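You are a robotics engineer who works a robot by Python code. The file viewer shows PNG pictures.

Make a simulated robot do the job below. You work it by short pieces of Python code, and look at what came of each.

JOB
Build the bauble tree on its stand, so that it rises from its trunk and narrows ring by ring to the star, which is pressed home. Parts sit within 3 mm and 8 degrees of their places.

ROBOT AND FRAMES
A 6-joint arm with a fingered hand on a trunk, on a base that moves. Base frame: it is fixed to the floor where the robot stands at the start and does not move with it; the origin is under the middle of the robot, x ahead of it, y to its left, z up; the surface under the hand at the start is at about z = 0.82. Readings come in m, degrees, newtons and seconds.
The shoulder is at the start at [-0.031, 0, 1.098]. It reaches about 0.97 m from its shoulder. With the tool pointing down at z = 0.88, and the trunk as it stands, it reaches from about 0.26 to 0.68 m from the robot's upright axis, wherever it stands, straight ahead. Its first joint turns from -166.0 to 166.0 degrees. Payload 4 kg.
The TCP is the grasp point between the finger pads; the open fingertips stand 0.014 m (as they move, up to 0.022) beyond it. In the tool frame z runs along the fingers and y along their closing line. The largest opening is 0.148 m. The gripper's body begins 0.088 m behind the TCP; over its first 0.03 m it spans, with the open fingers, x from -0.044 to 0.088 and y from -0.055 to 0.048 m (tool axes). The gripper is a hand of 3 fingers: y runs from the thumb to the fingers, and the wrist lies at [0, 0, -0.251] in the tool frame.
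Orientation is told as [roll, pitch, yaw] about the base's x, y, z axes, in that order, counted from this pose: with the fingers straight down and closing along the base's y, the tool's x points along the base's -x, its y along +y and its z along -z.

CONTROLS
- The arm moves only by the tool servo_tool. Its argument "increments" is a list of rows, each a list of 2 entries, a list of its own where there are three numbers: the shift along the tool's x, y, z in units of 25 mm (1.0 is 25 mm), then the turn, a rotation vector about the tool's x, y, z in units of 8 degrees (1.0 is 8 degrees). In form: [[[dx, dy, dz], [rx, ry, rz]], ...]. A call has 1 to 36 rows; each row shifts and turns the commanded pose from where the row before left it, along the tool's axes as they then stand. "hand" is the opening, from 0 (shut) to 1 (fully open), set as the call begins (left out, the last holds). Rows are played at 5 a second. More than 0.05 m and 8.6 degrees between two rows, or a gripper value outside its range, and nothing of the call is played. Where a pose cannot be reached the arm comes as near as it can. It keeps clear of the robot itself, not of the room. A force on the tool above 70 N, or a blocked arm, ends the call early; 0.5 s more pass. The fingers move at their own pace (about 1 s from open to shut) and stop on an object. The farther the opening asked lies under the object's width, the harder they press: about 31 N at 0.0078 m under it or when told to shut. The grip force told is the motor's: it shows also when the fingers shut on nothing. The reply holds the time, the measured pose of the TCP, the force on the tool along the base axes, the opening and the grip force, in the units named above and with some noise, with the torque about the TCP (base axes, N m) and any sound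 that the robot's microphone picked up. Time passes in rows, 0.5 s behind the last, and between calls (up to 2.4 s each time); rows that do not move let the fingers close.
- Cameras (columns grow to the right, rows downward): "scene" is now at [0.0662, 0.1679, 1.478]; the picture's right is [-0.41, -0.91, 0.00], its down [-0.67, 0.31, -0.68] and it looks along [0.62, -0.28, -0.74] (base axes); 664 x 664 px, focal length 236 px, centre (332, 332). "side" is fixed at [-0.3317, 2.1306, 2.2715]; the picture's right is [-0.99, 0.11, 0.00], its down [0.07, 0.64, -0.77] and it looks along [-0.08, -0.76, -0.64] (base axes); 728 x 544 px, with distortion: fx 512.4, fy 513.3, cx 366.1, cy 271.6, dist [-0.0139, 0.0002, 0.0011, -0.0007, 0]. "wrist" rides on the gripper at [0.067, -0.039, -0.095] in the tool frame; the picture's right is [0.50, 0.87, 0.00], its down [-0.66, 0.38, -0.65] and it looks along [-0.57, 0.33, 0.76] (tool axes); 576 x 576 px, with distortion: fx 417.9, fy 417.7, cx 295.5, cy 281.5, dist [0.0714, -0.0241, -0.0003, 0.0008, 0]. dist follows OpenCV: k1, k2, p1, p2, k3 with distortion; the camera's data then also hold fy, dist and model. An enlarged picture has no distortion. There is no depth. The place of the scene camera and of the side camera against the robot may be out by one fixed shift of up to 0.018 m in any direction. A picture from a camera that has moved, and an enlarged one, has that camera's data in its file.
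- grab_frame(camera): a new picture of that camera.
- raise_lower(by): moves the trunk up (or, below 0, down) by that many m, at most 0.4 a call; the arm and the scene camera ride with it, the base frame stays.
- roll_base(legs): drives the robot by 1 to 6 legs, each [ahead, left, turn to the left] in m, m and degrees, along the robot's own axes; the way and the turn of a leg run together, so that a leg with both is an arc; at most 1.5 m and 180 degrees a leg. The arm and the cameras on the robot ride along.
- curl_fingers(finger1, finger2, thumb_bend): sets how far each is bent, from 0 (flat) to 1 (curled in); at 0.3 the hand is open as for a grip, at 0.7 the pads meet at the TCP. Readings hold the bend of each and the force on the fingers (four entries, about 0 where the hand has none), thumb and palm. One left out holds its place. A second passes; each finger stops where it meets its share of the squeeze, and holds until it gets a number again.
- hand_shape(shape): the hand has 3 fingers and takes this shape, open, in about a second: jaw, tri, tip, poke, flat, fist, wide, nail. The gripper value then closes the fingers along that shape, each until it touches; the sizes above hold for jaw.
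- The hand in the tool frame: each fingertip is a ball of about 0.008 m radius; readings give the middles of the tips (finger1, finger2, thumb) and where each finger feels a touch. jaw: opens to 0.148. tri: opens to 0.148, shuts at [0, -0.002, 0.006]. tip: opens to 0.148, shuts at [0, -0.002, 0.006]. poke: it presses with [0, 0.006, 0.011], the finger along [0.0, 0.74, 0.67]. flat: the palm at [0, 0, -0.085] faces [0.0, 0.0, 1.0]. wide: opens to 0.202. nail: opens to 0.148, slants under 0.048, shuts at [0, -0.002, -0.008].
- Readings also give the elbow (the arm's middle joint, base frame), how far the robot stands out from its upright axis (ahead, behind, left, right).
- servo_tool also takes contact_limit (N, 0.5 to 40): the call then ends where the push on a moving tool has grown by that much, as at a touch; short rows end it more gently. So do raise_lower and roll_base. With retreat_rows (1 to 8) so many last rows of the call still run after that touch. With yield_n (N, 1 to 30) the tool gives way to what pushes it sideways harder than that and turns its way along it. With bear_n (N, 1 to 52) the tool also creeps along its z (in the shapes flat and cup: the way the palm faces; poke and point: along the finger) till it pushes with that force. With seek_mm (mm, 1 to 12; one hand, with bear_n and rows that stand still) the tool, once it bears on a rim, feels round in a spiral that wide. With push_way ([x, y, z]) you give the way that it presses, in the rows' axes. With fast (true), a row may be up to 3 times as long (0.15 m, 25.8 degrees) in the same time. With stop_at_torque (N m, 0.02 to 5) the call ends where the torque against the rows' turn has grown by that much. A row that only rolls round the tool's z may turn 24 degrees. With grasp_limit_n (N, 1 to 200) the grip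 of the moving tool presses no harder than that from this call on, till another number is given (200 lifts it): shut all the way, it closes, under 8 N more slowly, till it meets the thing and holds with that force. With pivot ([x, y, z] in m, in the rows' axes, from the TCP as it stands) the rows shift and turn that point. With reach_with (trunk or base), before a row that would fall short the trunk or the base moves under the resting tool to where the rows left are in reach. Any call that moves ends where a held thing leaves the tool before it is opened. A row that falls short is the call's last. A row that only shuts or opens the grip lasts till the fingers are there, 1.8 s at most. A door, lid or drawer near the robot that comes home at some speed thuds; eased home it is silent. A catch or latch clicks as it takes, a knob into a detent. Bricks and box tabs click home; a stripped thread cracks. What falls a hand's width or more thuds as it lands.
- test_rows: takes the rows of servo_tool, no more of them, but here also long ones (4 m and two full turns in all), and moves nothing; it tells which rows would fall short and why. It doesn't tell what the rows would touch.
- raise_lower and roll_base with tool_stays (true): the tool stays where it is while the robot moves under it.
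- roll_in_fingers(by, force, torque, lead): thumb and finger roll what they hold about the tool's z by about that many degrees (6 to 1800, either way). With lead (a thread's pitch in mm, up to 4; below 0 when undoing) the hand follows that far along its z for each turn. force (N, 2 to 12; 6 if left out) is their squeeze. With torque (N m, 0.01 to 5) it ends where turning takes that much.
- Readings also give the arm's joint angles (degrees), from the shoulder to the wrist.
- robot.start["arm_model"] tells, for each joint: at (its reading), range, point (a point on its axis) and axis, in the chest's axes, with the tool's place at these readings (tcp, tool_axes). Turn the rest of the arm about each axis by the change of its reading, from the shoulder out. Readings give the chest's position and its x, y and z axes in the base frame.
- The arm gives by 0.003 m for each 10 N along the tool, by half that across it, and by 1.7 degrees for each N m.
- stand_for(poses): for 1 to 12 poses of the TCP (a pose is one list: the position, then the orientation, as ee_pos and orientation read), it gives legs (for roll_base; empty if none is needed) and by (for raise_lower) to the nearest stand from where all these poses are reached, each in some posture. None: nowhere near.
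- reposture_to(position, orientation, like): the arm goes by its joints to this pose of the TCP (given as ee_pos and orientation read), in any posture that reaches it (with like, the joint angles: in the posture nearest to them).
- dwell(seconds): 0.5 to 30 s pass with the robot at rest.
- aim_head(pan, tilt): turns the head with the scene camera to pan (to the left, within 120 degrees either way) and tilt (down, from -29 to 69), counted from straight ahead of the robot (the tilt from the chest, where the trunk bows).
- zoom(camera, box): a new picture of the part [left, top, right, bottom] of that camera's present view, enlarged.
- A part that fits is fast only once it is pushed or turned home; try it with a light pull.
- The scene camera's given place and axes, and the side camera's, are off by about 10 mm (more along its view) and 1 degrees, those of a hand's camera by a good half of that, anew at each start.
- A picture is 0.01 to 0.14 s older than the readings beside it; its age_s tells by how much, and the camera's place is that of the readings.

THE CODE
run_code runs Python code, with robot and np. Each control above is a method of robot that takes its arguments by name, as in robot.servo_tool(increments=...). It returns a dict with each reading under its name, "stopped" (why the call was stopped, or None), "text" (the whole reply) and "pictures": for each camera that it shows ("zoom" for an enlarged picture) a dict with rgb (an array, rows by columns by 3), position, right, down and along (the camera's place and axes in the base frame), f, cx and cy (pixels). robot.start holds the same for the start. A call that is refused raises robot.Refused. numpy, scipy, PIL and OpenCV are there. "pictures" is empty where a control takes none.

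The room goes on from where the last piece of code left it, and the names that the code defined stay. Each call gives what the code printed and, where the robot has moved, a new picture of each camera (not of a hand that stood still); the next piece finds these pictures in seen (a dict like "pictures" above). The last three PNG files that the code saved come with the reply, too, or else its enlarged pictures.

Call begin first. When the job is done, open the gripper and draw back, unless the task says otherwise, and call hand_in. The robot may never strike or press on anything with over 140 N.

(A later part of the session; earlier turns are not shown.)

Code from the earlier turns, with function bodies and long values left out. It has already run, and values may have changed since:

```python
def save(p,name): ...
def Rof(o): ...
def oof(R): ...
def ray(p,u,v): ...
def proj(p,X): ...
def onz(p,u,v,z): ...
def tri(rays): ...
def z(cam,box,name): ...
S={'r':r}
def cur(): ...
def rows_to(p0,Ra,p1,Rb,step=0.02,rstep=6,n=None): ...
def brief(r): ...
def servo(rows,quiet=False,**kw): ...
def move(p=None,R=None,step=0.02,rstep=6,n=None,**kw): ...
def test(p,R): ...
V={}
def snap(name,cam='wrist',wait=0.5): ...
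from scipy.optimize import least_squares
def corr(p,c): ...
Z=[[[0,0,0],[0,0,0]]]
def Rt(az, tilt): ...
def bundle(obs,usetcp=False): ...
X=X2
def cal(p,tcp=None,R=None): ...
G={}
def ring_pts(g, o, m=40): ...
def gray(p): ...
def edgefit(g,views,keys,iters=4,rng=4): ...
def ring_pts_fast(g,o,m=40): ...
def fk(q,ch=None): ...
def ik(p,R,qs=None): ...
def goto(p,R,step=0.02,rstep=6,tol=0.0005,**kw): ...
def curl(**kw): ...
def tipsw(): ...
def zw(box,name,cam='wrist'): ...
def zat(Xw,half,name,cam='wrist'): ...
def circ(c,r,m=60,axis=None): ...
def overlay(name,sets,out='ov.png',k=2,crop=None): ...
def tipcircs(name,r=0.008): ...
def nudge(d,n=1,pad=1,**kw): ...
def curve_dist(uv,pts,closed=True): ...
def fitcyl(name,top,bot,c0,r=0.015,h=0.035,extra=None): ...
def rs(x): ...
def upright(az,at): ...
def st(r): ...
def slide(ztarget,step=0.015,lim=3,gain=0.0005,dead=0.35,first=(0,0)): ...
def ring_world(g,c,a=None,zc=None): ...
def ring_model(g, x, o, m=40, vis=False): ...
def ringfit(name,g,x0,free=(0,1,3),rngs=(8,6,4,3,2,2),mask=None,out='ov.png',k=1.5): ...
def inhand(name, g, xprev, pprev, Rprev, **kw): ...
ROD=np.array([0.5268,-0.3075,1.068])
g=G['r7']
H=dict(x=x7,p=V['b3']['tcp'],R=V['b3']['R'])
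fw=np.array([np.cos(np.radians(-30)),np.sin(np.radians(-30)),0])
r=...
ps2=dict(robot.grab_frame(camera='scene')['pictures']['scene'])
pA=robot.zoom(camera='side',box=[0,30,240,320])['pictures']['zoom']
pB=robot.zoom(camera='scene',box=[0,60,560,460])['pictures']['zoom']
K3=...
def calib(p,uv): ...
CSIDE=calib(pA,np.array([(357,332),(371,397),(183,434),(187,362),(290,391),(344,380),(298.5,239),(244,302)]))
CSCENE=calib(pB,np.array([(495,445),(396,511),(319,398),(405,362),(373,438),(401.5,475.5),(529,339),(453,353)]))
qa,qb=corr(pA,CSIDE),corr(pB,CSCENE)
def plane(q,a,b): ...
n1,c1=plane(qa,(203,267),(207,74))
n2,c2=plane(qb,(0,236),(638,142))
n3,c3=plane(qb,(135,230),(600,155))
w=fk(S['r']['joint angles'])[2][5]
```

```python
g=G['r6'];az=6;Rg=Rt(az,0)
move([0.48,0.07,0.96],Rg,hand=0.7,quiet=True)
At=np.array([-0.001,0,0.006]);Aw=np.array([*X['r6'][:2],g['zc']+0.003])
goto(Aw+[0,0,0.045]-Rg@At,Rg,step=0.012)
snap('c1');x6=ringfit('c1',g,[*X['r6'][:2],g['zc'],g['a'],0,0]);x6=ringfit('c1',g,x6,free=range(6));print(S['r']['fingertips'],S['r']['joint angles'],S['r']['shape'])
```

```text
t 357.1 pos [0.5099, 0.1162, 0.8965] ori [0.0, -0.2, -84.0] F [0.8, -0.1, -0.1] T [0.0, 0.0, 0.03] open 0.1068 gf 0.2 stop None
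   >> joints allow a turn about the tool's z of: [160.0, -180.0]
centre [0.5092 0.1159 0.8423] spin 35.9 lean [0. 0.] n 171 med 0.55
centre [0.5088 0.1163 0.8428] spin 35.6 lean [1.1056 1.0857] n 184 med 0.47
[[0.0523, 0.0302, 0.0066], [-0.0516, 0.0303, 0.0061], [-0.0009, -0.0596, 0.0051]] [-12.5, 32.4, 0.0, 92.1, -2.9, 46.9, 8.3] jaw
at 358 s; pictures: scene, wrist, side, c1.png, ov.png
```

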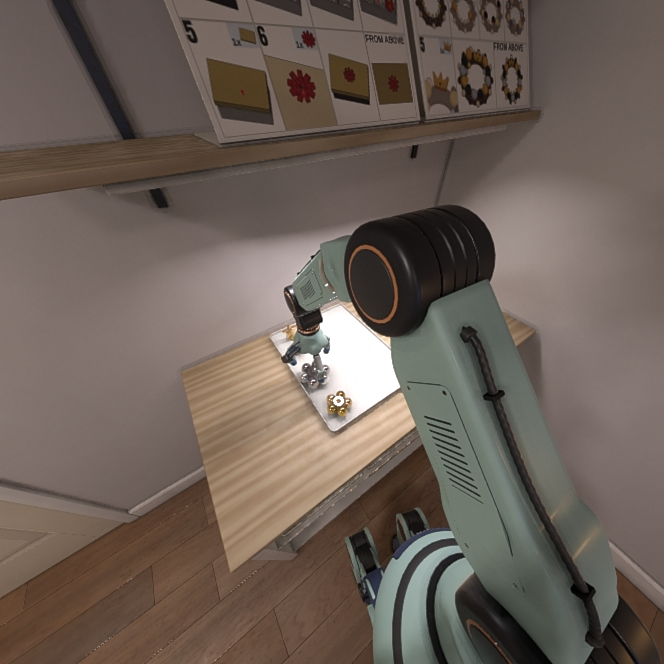

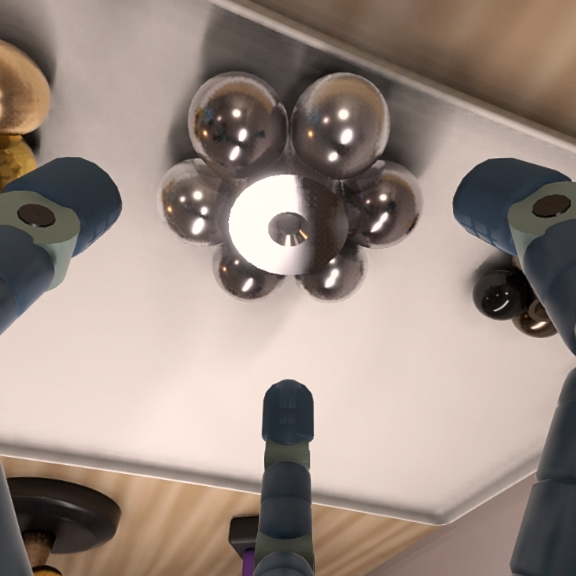

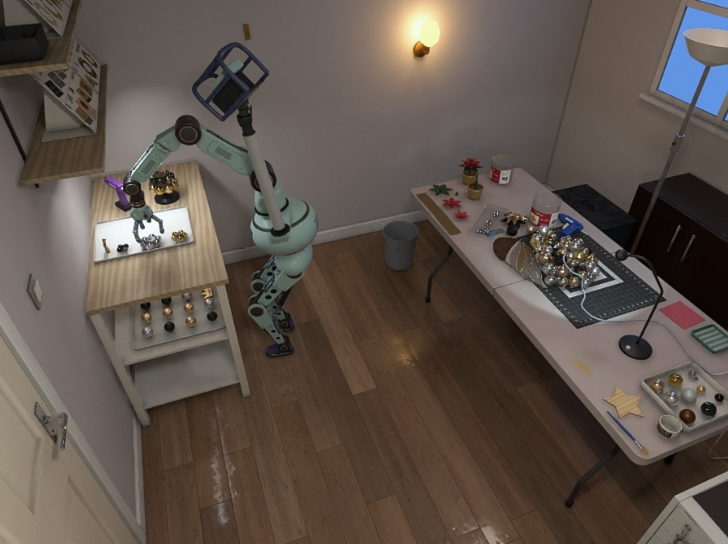

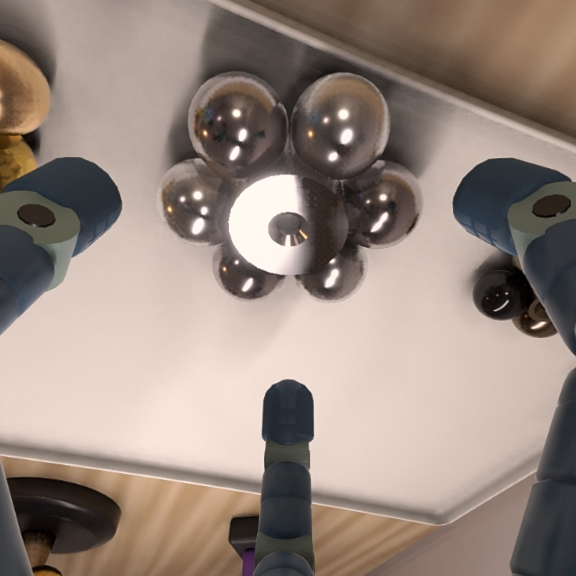

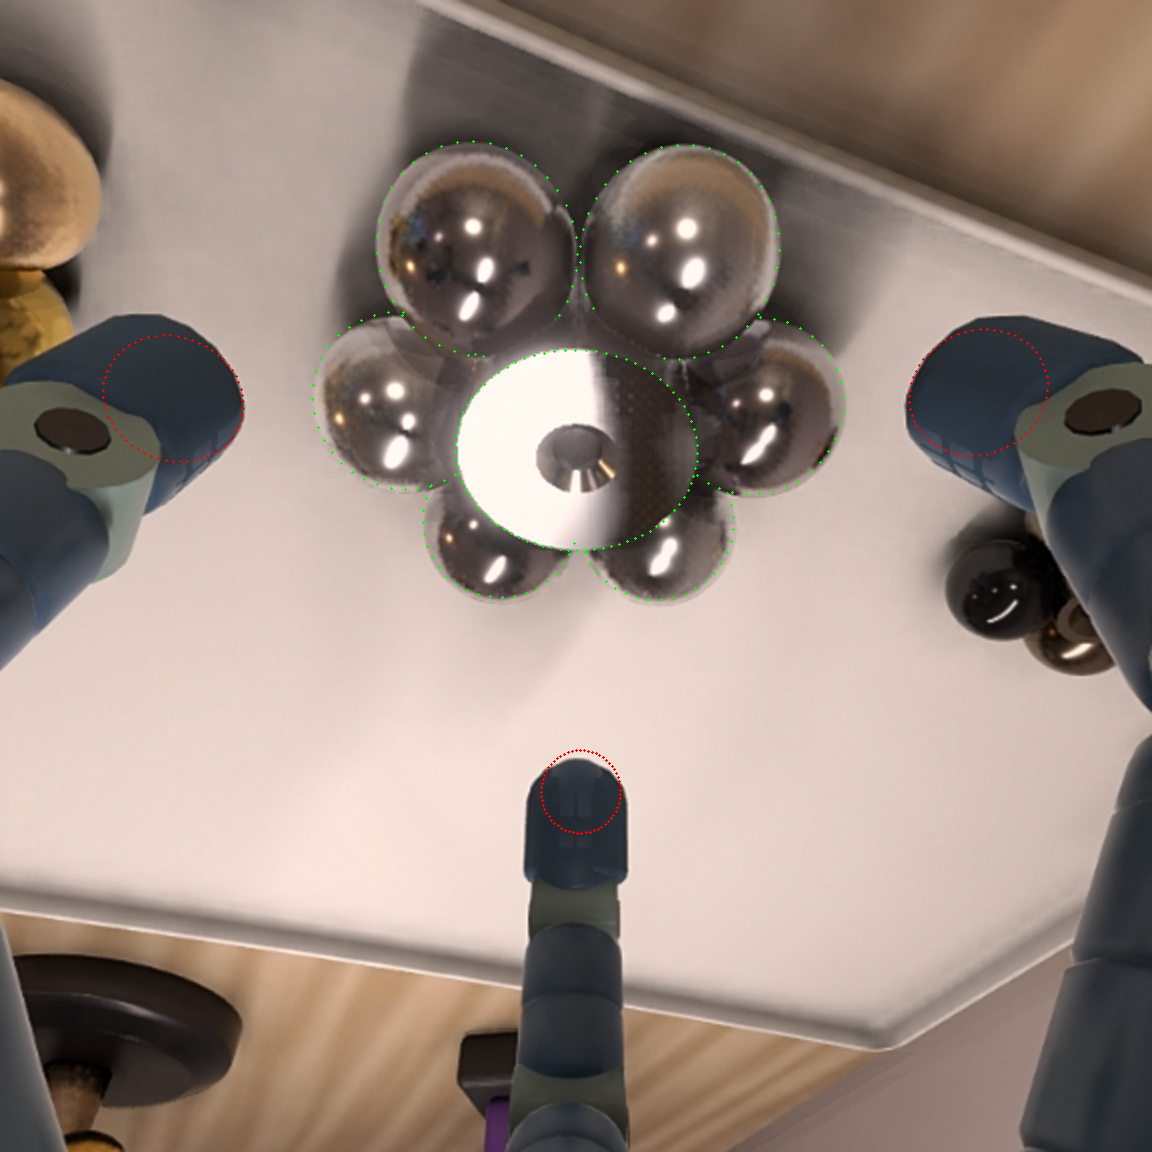

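```python
Aw=np.array([*x6[:2],0.8428+0.003])
r=move(Aw+[0,0,0.02]-Rg@At,Rg,step=0.008,quiet=True)
r=move(Aw-Rg@At,Rg,step=0.004,contact_limit=2.5,quiet=True);st(r)
snap('c2');x6=ringfit('c2',g,x6,free=range(6));p,R=cur();print('centre in tool',R.T@(x6[:3]-p))
if not r['stopped']:
    r=servo(Z*2,hand=0.6,grasp_limit_n=10,quiet=True)
    r=servo(Z*6,hand=0.3,quiet=True);st(r);print(r['fingertips'],r.get('touch'),r['gripper_force'])
    snap('c3');x6=ringfit('c3',g,x6,free=range(6));H=dict(x=x6,p=V['c3']['tcp'],R=V['c3']['R'])
    r=nudge([0,0,0.012],n=4,pad=3,quiet=True);st(r);print(r['fingertips'],r.get('touch'))
    snap('c4');x=inhand('c4',g,H['x'],H['p'],H['R'])
```

```text
pos [0.5093, 0.1186, 0.8516] ori [0.2, 0.3, -84.5] Fm None T [0.0, 0.03, -0.01] ff [0.0, 0.0, 0.0, 0.0, 0.0, 0.0] None
centre [0.5103 0.1162 0.8409] spin 36.1 lean [ 0.5808 -0.2599] n 172 med 0.43
centre in tool [-0.0025  0.0008  0.0107]
pos [0.5093, 0.1185, 0.8518] ori [0.2, 0.3, -84.5] Fm [0.28, -0.3, 0.23] T [0.01, -0.01, 0.0] ff [8.0, 7.6, 0.0, 0.0, 8.0, 0.0] None
[[0.0392, 0.0214, 0.006], [-0.0387, 0.0237, 0.0059], [0.0008, -0.0446, 0.0058]] [[0.0363, 0.0206, 0.007], [-0.0361, 0.0214, 0.0068], [-0.0001, -0.0412, 0.007]] 10.0
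centre [0.5096 0.1177 0.8411] spin 35.7 lean [0.7413 0.1389] n 160 med 0.52
pos [0.5087, 0.1161, 0.8641] ori [0.2, 0.3, -84.5] Fm [-0.31, 0.14, -0.33] T [-0.02, 0.01, -0.01] ff [7.9, 7.9, 0.1, 0.1, 8.8, 0.0] None
[[0.0392, 0.0214, 0.006], [-0.0391, 0.0219, 0.0053], [0.0008, -0.0446, 0.0058]] [[0.0365, 0.0208, 0.0073], [-0.0361, 0.0196, 0.0072], [-0.0004, -0.0409, 0.0069]]
centre [0.5086 0.1155 0.8536] spin 35.8 lean [1.0906 0.1688] n 161 med 0.49
in tool: centre [-0.0006 -0.0002  0.0104] axis [-0.014   0.0046 -0.9999] tilt 0.3 at palm [-0.0019  0.0002 -0.085 ]
at 367 s; pictures: scene, wrist, side, c3.png, c4.png, ov.png
```

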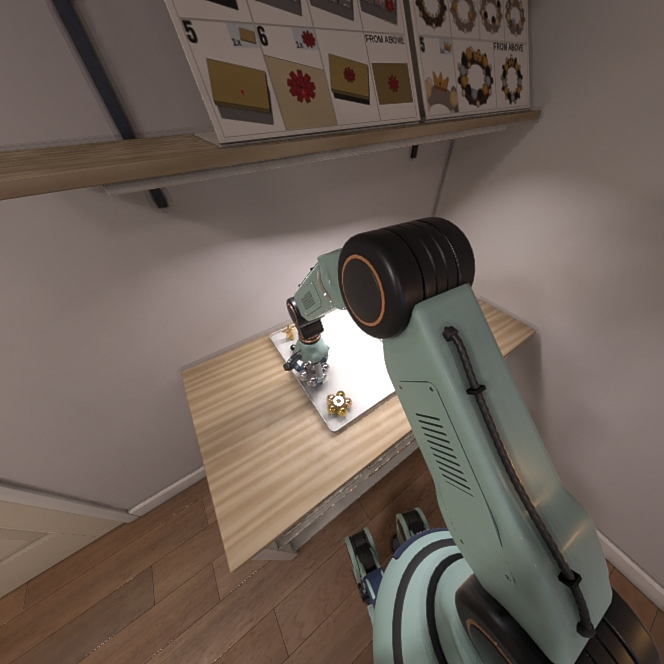

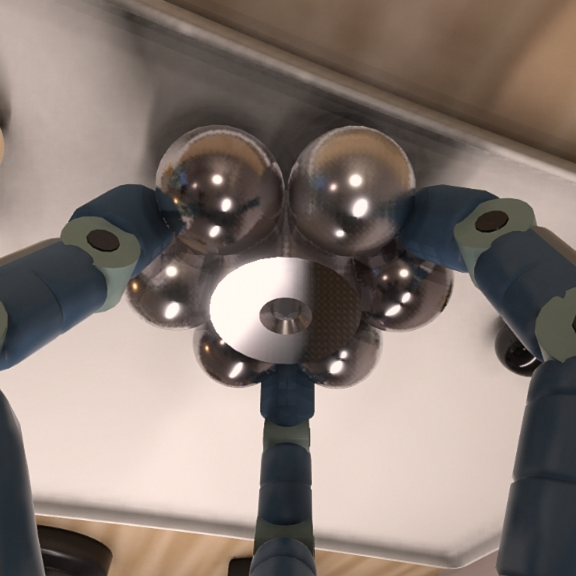

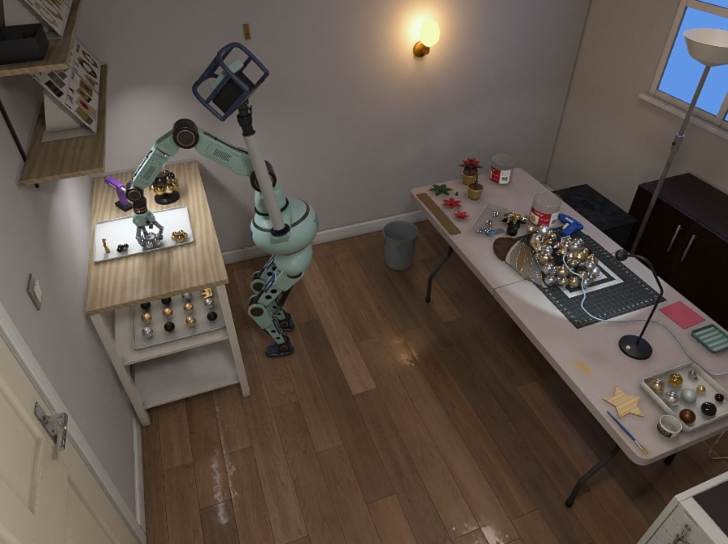

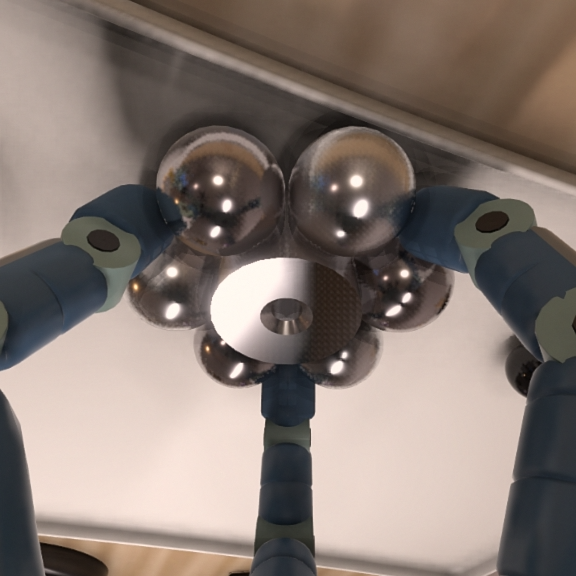

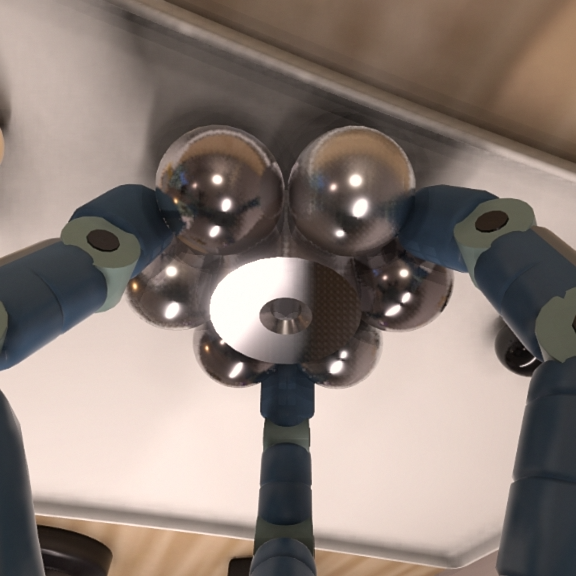

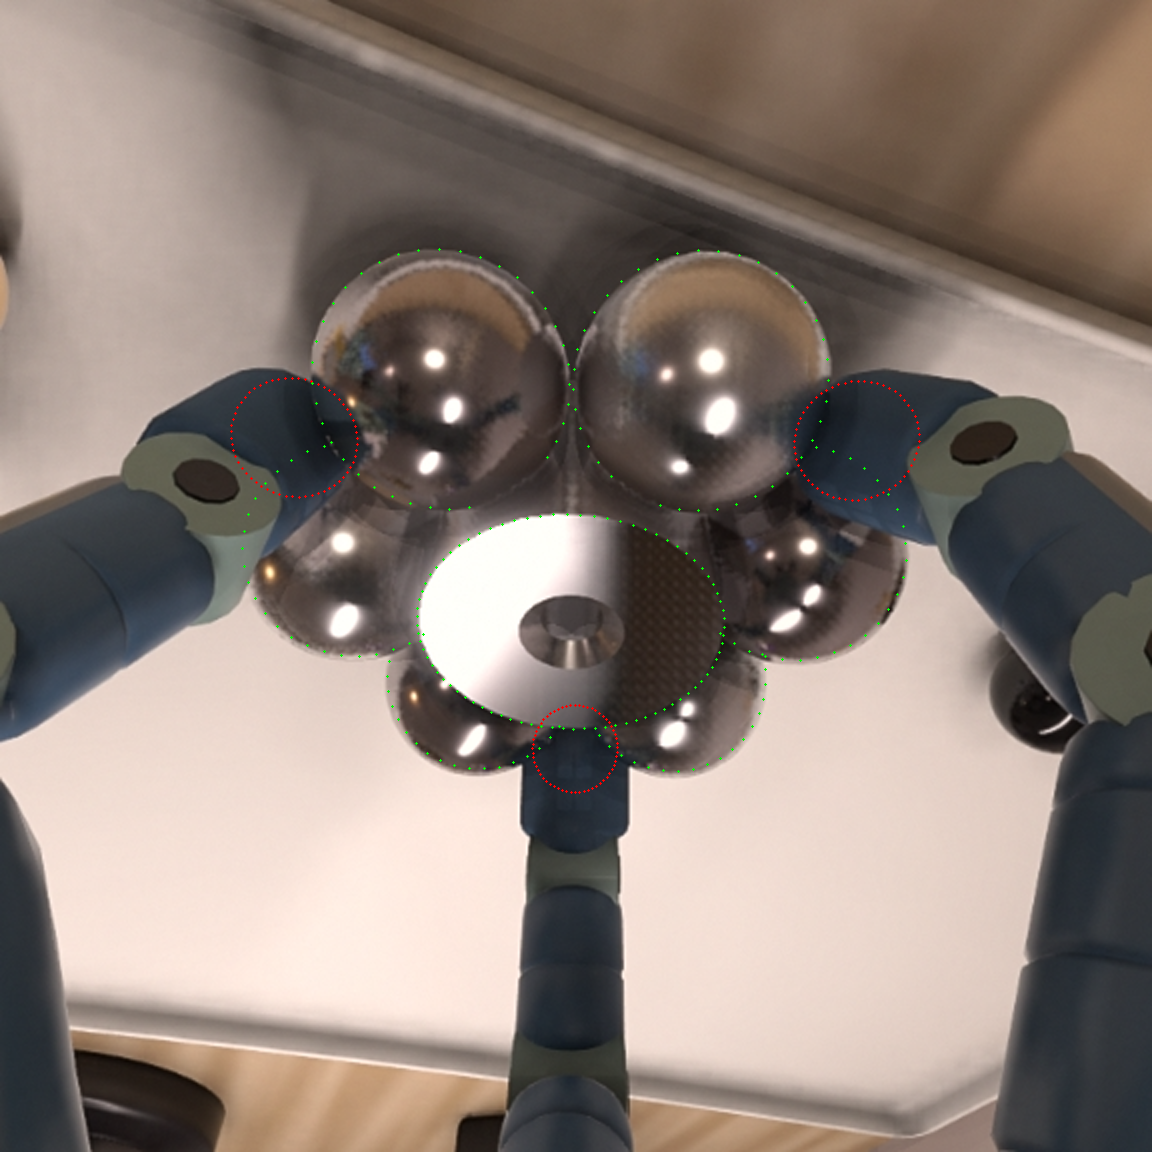

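```python
def carry(tag,g,hh,az=-30,at=None):
    r=move(cur()[0]+[-0.02,-0.02,0.08],None,step=0.015,quiet=True);st(r)
    Ru=upright(az,H['at'] if at is None else at)
    if not r['stopped']: r=move([0.45,-0.16,1.125],Ru,step=0.02,quiet=True);st(r)
    bt=H['ct']+Ru.T@[0,0,-hh]
    if not r['stopped']: r=goto(ROD+[0,0,0.022]-Ru@bt,Ru,step=0.012)
    snap(tag);x=inhand(tag,g,H['x'],H['p'],H['R']);p,R=cur();print('bottom',p+R@H['ct']-[0,0,hh],S['r']['joint angles'],S['r']['finger forces'])
carry('c5',g,0.0175,at=np.array([-0.004,0,-1]))
overlay('c5',[np.array([[*ROD[:2],zz] for zz in np.linspace(.964,1.068,40)]),circ([*ROD[:2],.964],.0313)],out='ov2.png',k=2)
```

```text
pos [0.4881, 0.0984, 0.9429] ori [-0.3, 0.0, -84.5] Fm None T [-0.01, 0.0, 0.0] ff [8.1, 8.1, 0.1, 0.1, 9.0, 0.0] None
pos [0.4507, -0.1605, 1.1255] ori [0.2, -0.1, -119.9] Fm None T [0.0, -0.01, -0.02] ff [8.7, 8.8, 0.0, 0.0, 10.5, 0.0] None
t 376.5 pos [0.5266, -0.3052, 1.1175] ori [0.0, -0.2, -119.8] F [0.4, -0.5, 0.0] T [-0.03, 0.01, 0.01] open 0.0725 gf 10.6 stop None
   >> touch: [[0.0357, 0.0196, 0.0069], [-0.0351, 0.0194, 0.007], [-0.0003, -0.0406, 0.0072]]
   >> joints allow a turn about the tool's z of: [170.0, -170.0]
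centre [ 0.5249 -0.3049  1.1085] spin 1.3 lean [0.4879 0.3283] n 118 med 0.39
in tool: centre [-0.001  -0.0005  0.0113] axis [-0.0063  0.0092 -0.9999] tilt 0.5 at palm [-0.0016  0.0004 -0.085 ]
bottom [ 0.5249 -0.3049  1.091 ] [30.9, 36.5, 0.0, 47.4, 4.3, 88.4, -0.9] [8.7, 9.1, 0.0, 0.0, 11.3, 0.1]
at 377 s; pictures: scene, wrist, side, c5.png, ov.png, ov2.png
```

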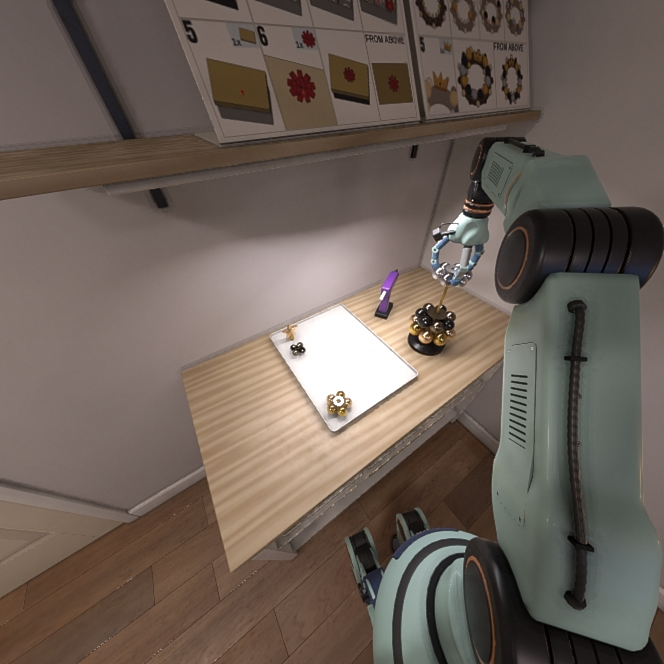

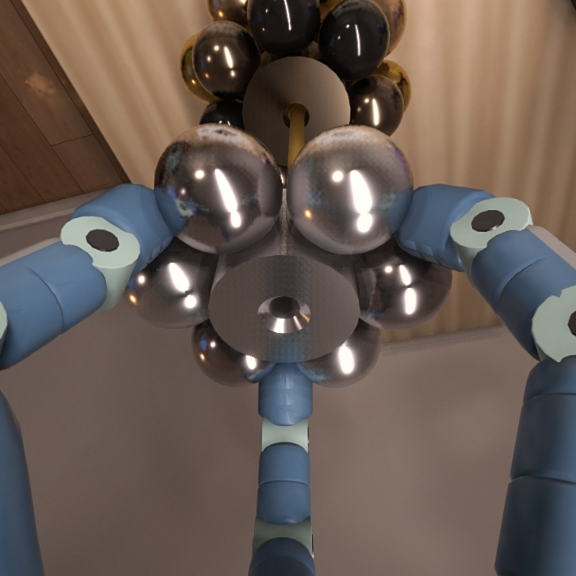

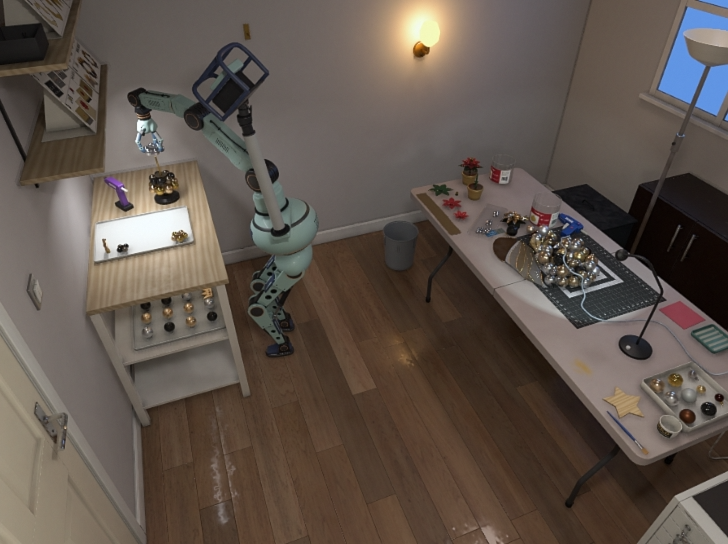

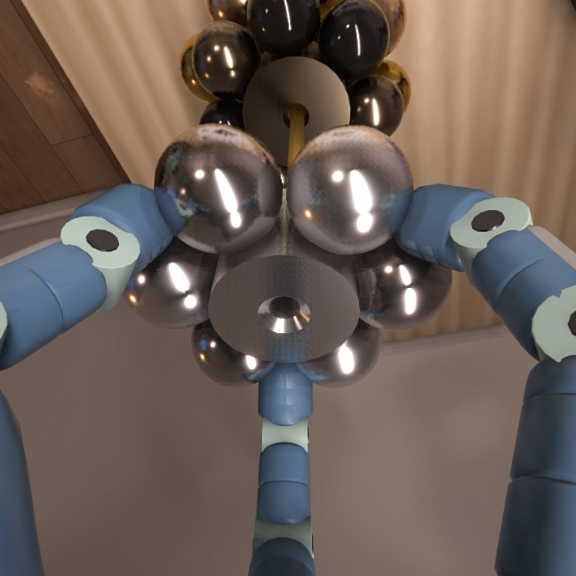

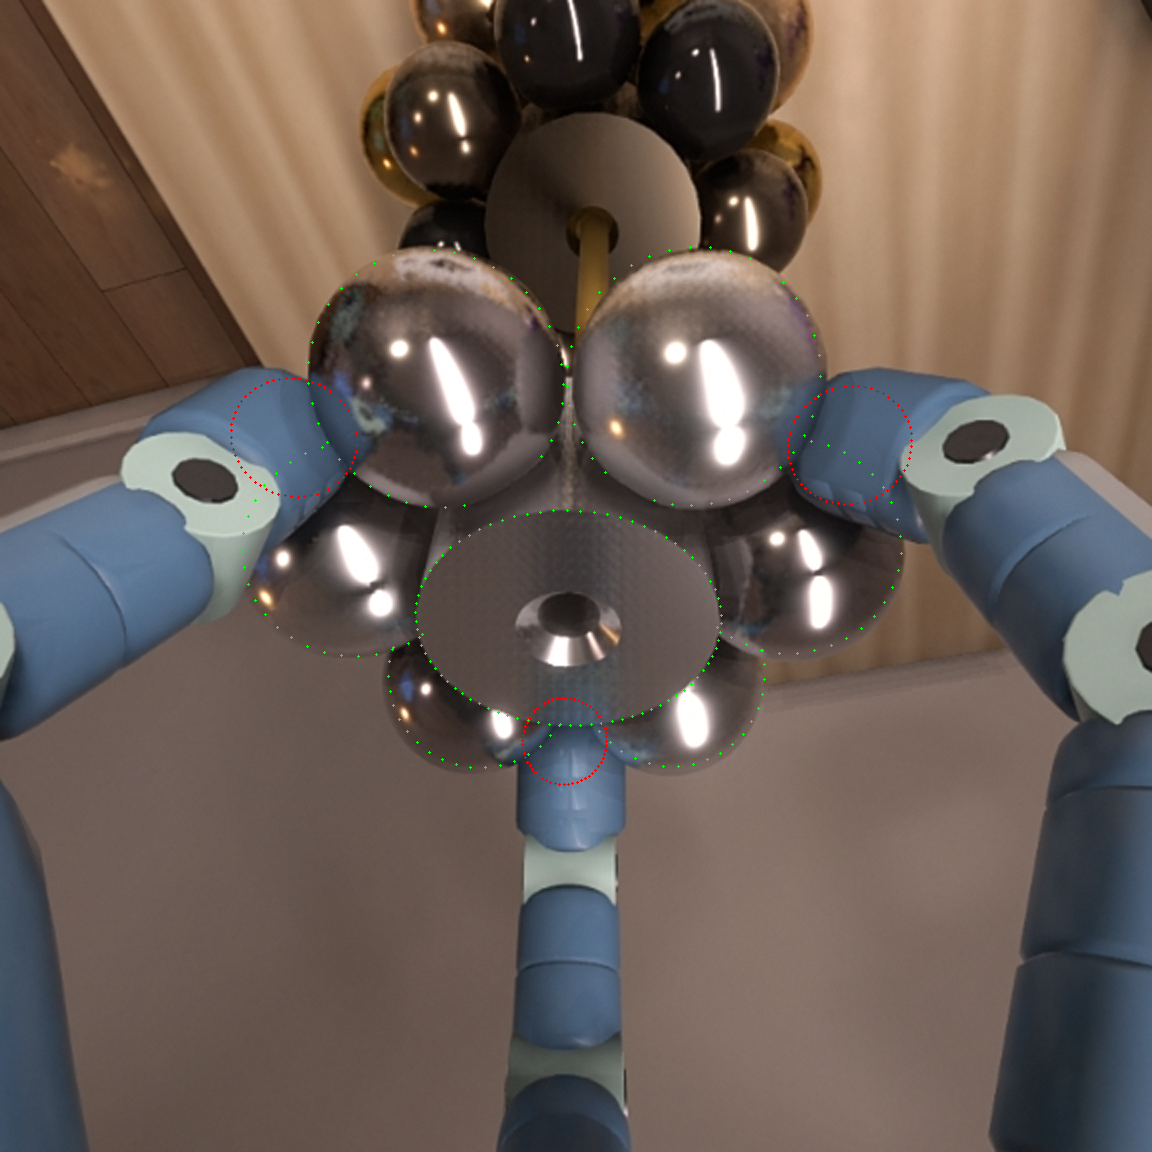

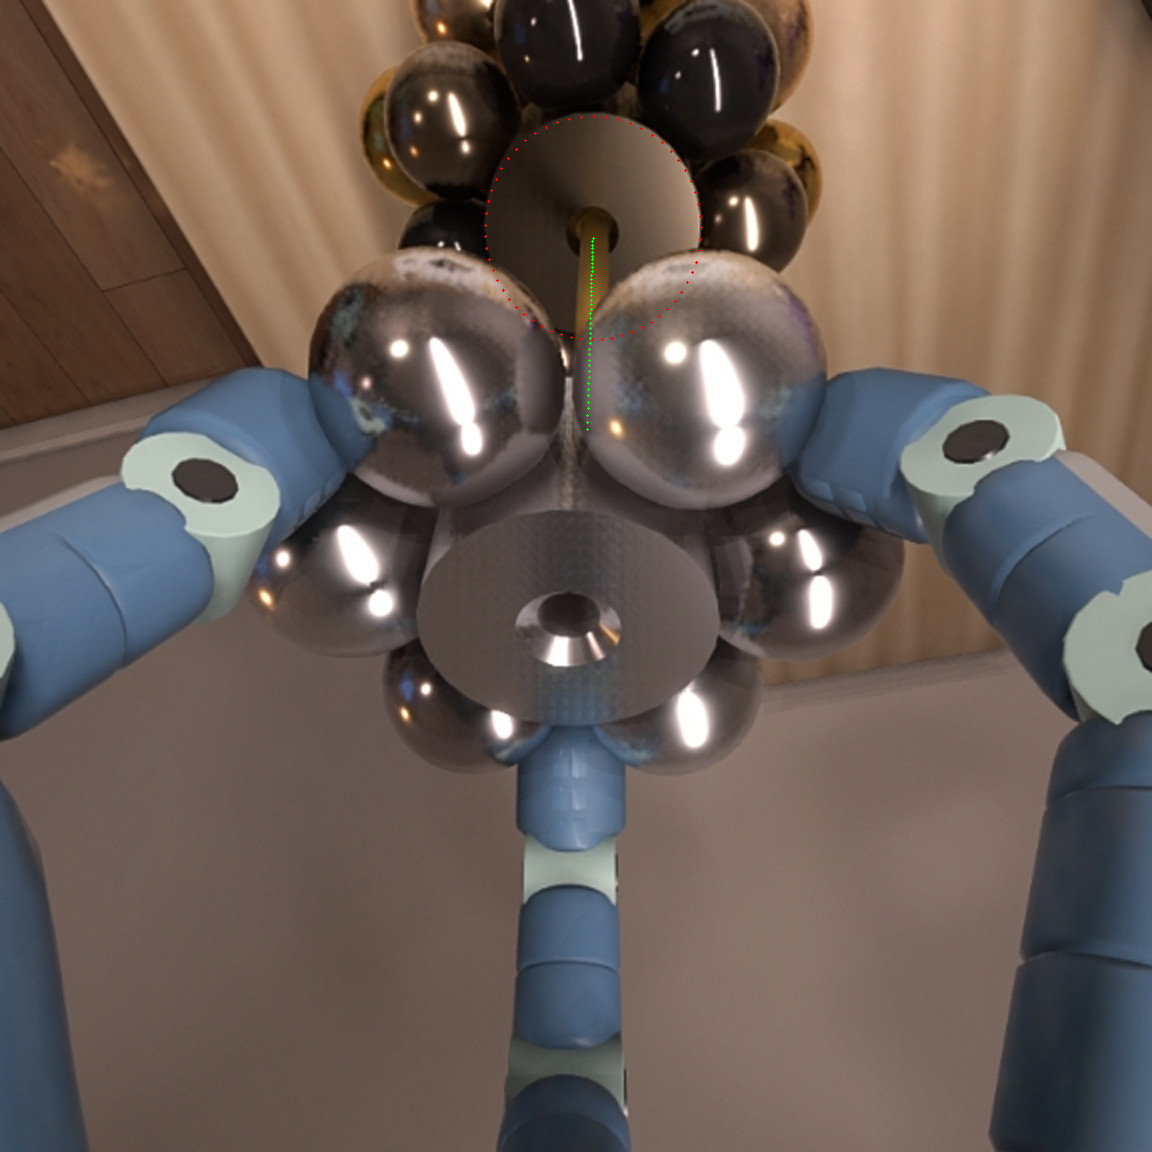

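```python
r=nudge([0.0018,-0.0012,-0.014],n=3,pad=2,quiet=True);st(r)
r=slide(1.06,step=0.012,lim=2.5)
if not r['stopped']: r=slide(1.004,step=0.019,lim=2.5)
if not r['stopped']:
    r=nudge([0,0,-0.014],n=14,pad=2,contact_limit=2.0,quiet=True);st(r)
S['r']=robot.dwell(seconds=0.5);st(S['r'])
snap('c6',wait=0);x=inhand('c6',g,H['x'],H['p'],H['R'])
```

```text
pos [0.5292, -0.3071, 1.1047] ori [0.0, -0.1, -119.8] Fm [-0.24, -0.26, -0.67] T [-0.04, 0.0, -0.03] ff [9.4, 8.8, 0.0, 0.0, 11.6, 0.0] None
pos [0.5296, -0.3073, 1.0931] ori [0.0, -0.1, -119.8] Fm [-0.09, -0.03, -0.38] T [0.01, 0.01, -0.01] ff [9.5, 8.9, 0.1, 0.1, 11.6, 0.1] None
pos [0.5286, -0.3074, 1.0801] ori [0.0, -0.1, -119.8] Fm [0.02, -0.26, -0.31] T [0.02, 0.01, 0.01] ff [9.2, 9.6, 0.0, 0.1, 11.7, 0.0] None
pos [0.528, -0.3063, 1.0678] ori [0.0, -0.1, -119.8] Fm [0.35, 0.33, -0.33] T [-0.01, -0.02, -0.01] ff [9.6, 9.3, 0.0, 0.0, 11.5, 0.1] None
pos [0.529, -0.3064, 1.0612] ori [0.0, -0.1, -119.8] Fm [0.12, -0.04, -0.03] T [-0.02, 0.03, -0.04] ff [9.5, 9.3, 0.1, 0.0, 11.4, 0.1] None
pos [0.5285, -0.3077, 1.0416] ori [0.0, -0.1, -119.8] Fm [0.13, -0.29, -0.31] T [-0.01, -0.01, 0.02] ff [9.4, 9.4, 0.0, 0.0, 12.2, 0.0] None
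pos [0.5279, -0.3076, 1.0224] ori [0.0, -0.1, -119.8] Fm [0.1, -0.14, -0.41] T [0.01, 0.02, -0.02] ff [9.2, 9.2, 0.0, 0.0, 11.6, 0.0] None
pos [0.5291, -0.3071, 1.0045] ori [0.0, -0.1, -119.8] Fm [-0.2, 0.17, -0.22] T [0.03, 0.03, 0.01] ff [9.4, 9.1, 0.0, 0.0, 11.5, 0.0] None
t 394.1 pos [0.5301, -0.3071, 0.991] ori [0.0, -0.1, -119.8] F [0.1, 0.1, 0.9] T [0.08, -0.02, -0.07] open 0.0732 gf 10.1 stop stopped in row 16: the force on the tool changed by as much as was asked; the commanded pose now lies on the row's line, as far along as the tool got
   >> mean force: [0.22, 0.67, 2.1]
   >> touch: [[0.0362, 0.0176, 0.0073], [-0.0359, 0.0173, 0.0071], [-0.0001, -0.0419, 0.007]]
   >> joints allow a turn about the tool's z of: [170.0, -170.0]
   >> stopped in row 16: the force on the tool changed by as much as was asked; the commanded pose now lies on the row's line, as far along as the tool got
pos [0.5301, -0.3071, 0.991] ori [0.0, -0.1, -119.8] Fm [0.22, 0.67, 2.1] T [0.08, -0.02, -0.07] ff [9.9, 9.7, 0.1, 0.1, 12.6, 0.1] stopped in row 16: the force on the tool changed by as much as was asked; the commanded pose now lies on the row's line, as far along as the tool got
pos [0.5302, -0.3072, 0.991] ori [0.0, -0.1, -119.8] Fm [-0.05, -0.36, 0.74] T [-0.01, -0.01, 0.0] ff [9.9, 9.5, 0.0, 0.0, 12.5, 0.0] None
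centre [ 0.5285 -0.3067  0.9815] spin 0.2 lean [0.0668 0.5587] n 118 med 0.44
in tool: centre [-0.0004 -0.0018  0.0095] axis [ 0.0021  0.009  -1.    ] tilt 0.5 at palm [-0.0002 -0.0009 -0.085 ]
at 395 s; pictures: scene, wrist, side, c6.png, ov.png
```

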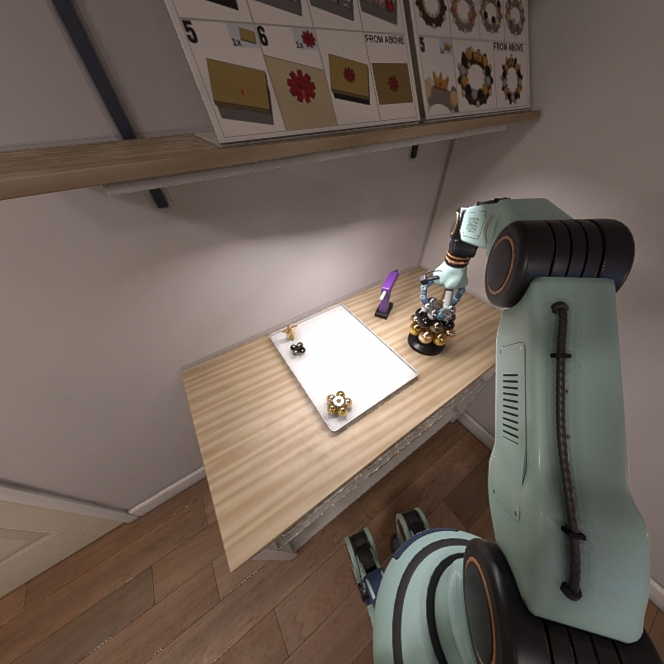

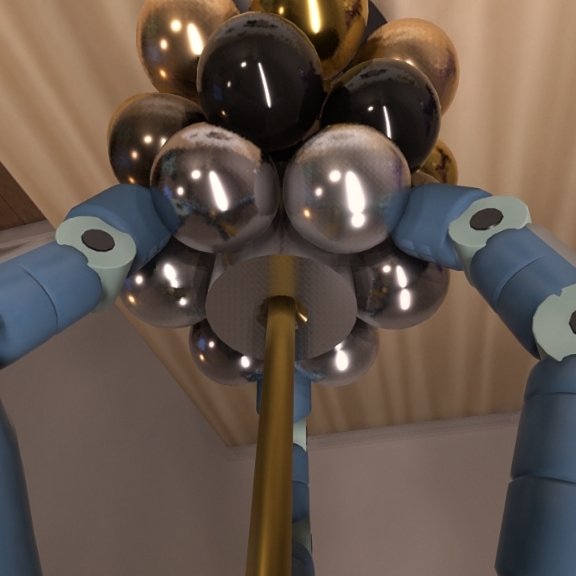

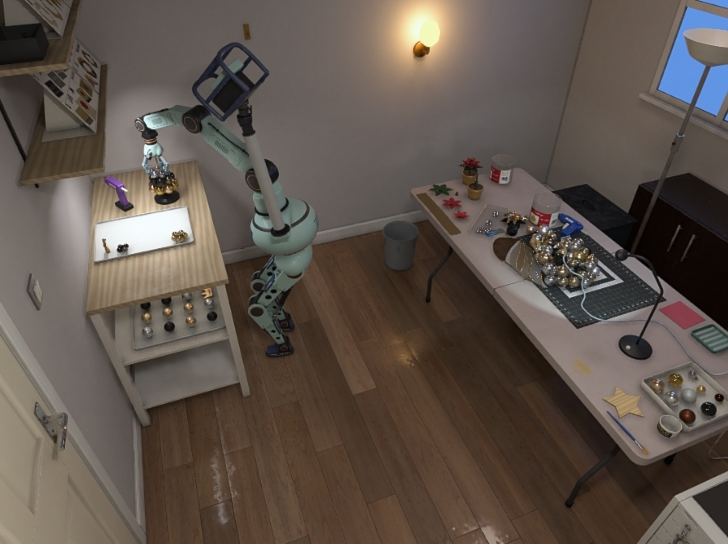

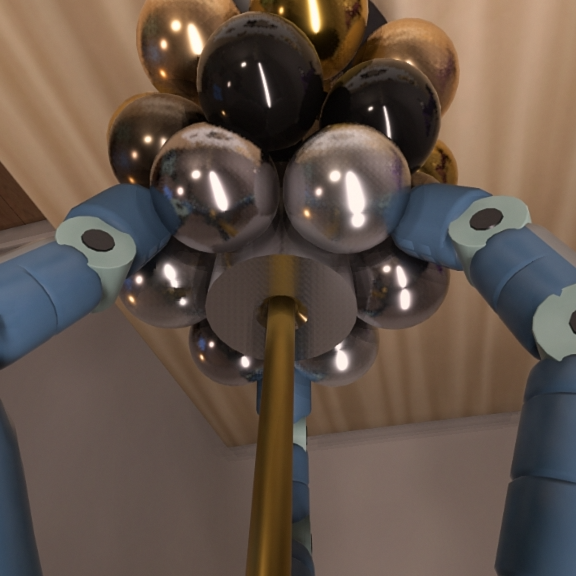

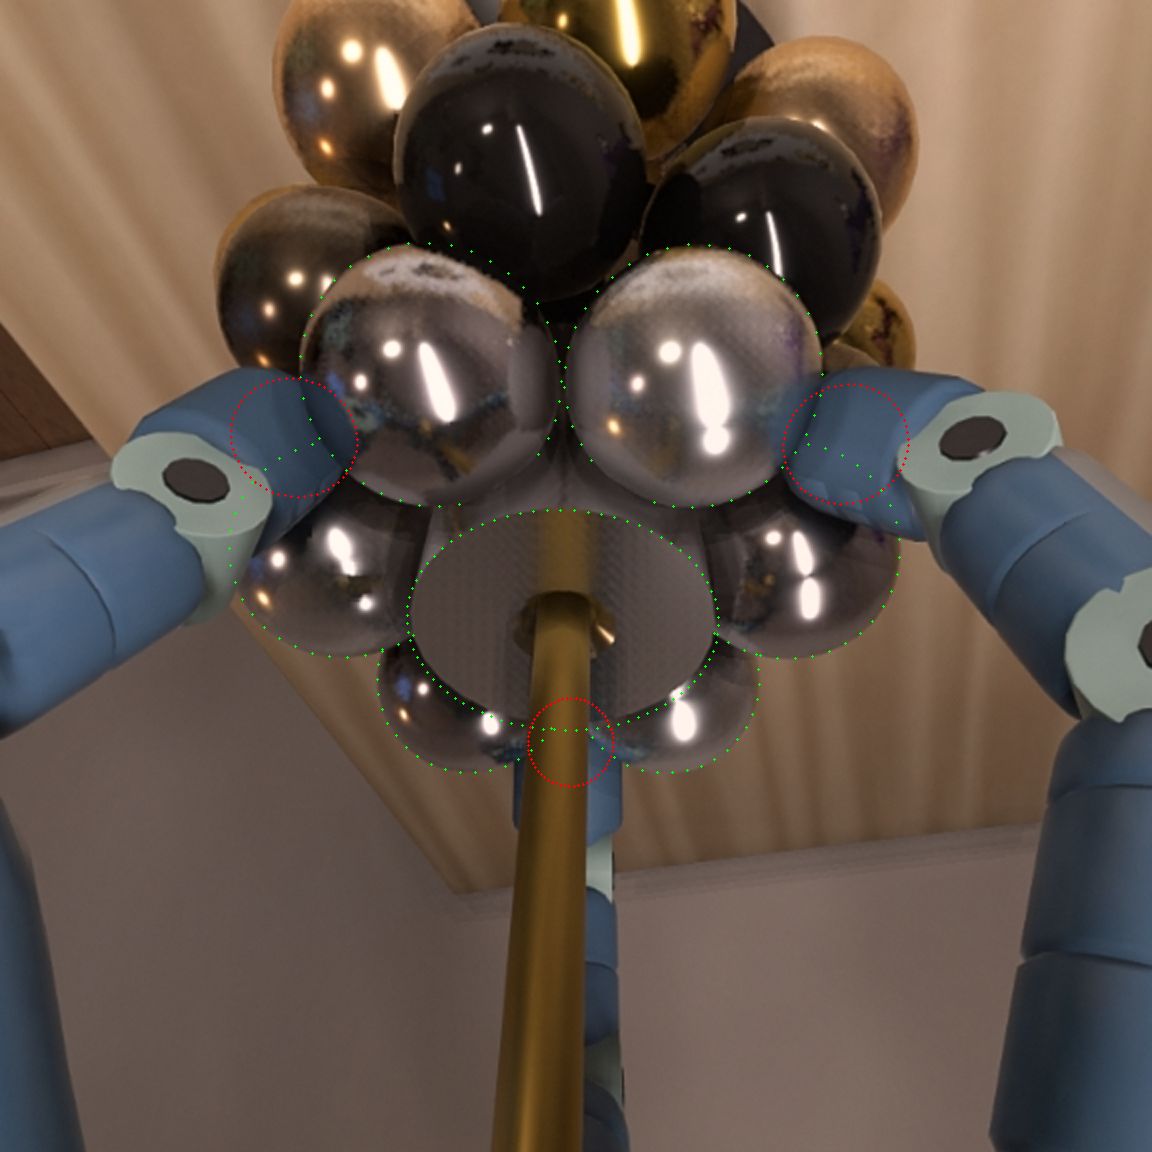

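```python
r=servo(Z*4,hand=0.68,quiet=True);st(r)
r=nudge([0,0,0.03],n=8,contact_limit=3,quiet=True);st(r)
if not r['stopped']:
    r=nudge([0,0,0.09],n=7,quiet=True);st(r)
    r=move([0.43,-0.20,1.10],Rt(-20,0),quiet=True);snap('c7')
    g=G['r5'];az=76.8;Rg=Rt(az,0)
    move([0.39,0.05,0.97],Rg,hand=0.58,quiet=True)
    At=np.array([-0.001,0.008,0.006]);Aw=np.array([*X['r5'][:2],0.8395+0.002])
    goto(Aw+[0,0,0.04]-Rg@At,Rg,step=0.012)
    snap('d1');x5=ringfit('d1',g,[*X['r5'][:2],g['zc'],g['a'],0,0]);x5=ringfit('d1',g,x5,free=range(4));print(S['r']['fingertips'],S['r']['joint angles'])
```

```text
pos [0.5302, -0.3072, 0.9908] ori [0.0, -0.1, -119.8] Fm [-0.15, 0.11, 0.22] T [-0.01, 0.01, 0.01] ff [0.0, 0.0, 0.0, 0.0, 0.0, 0.1] None
pos [0.5292, -0.3069, 1.021] ori [0.0, -0.2, -119.8] Fm None T [-0.02, 0.0, -0.03] ff [0.0, 0.0, 0.1, 0.0, 0.0, 0.0] None
pos [0.5296, -0.3079, 1.111] ori [0.0, -0.1, -119.8] Fm None T [0.0, -0.02, 0.02] ff [0.1, 0.0, 0.0, 0.1, 0.1, 0.0] None
t 410.0 pos [0.3852, 0.0683, 0.8874] ori [-0.2, 0.1, -12.8] F [-1.1, -0.3, 0.1] T [0.01, -0.01, -0.01] open 0.0851 gf 0.0 stop None
   >> joints allow a turn about the tool's z of: [230.0, -100.0]
centre [0.3886 0.0758 0.8382] spin 40.7 lean [0. 0.] n 178 med 0.51
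centre [0.3889 0.0759 0.8376] spin 40.8 lean [0. 0.] n 177 med 0.5
[[0.0434, 0.0246, 0.0063], [-0.0442, 0.0255, 0.005], [0.0002, -0.0501, 0.0059]] [-9.7, 19.0, 0.0, 120.4, -3.1, 32.0, -65.0]
at 411 s; pictures: scene, wrist, side, c7.png, d1.png, ov.png
```

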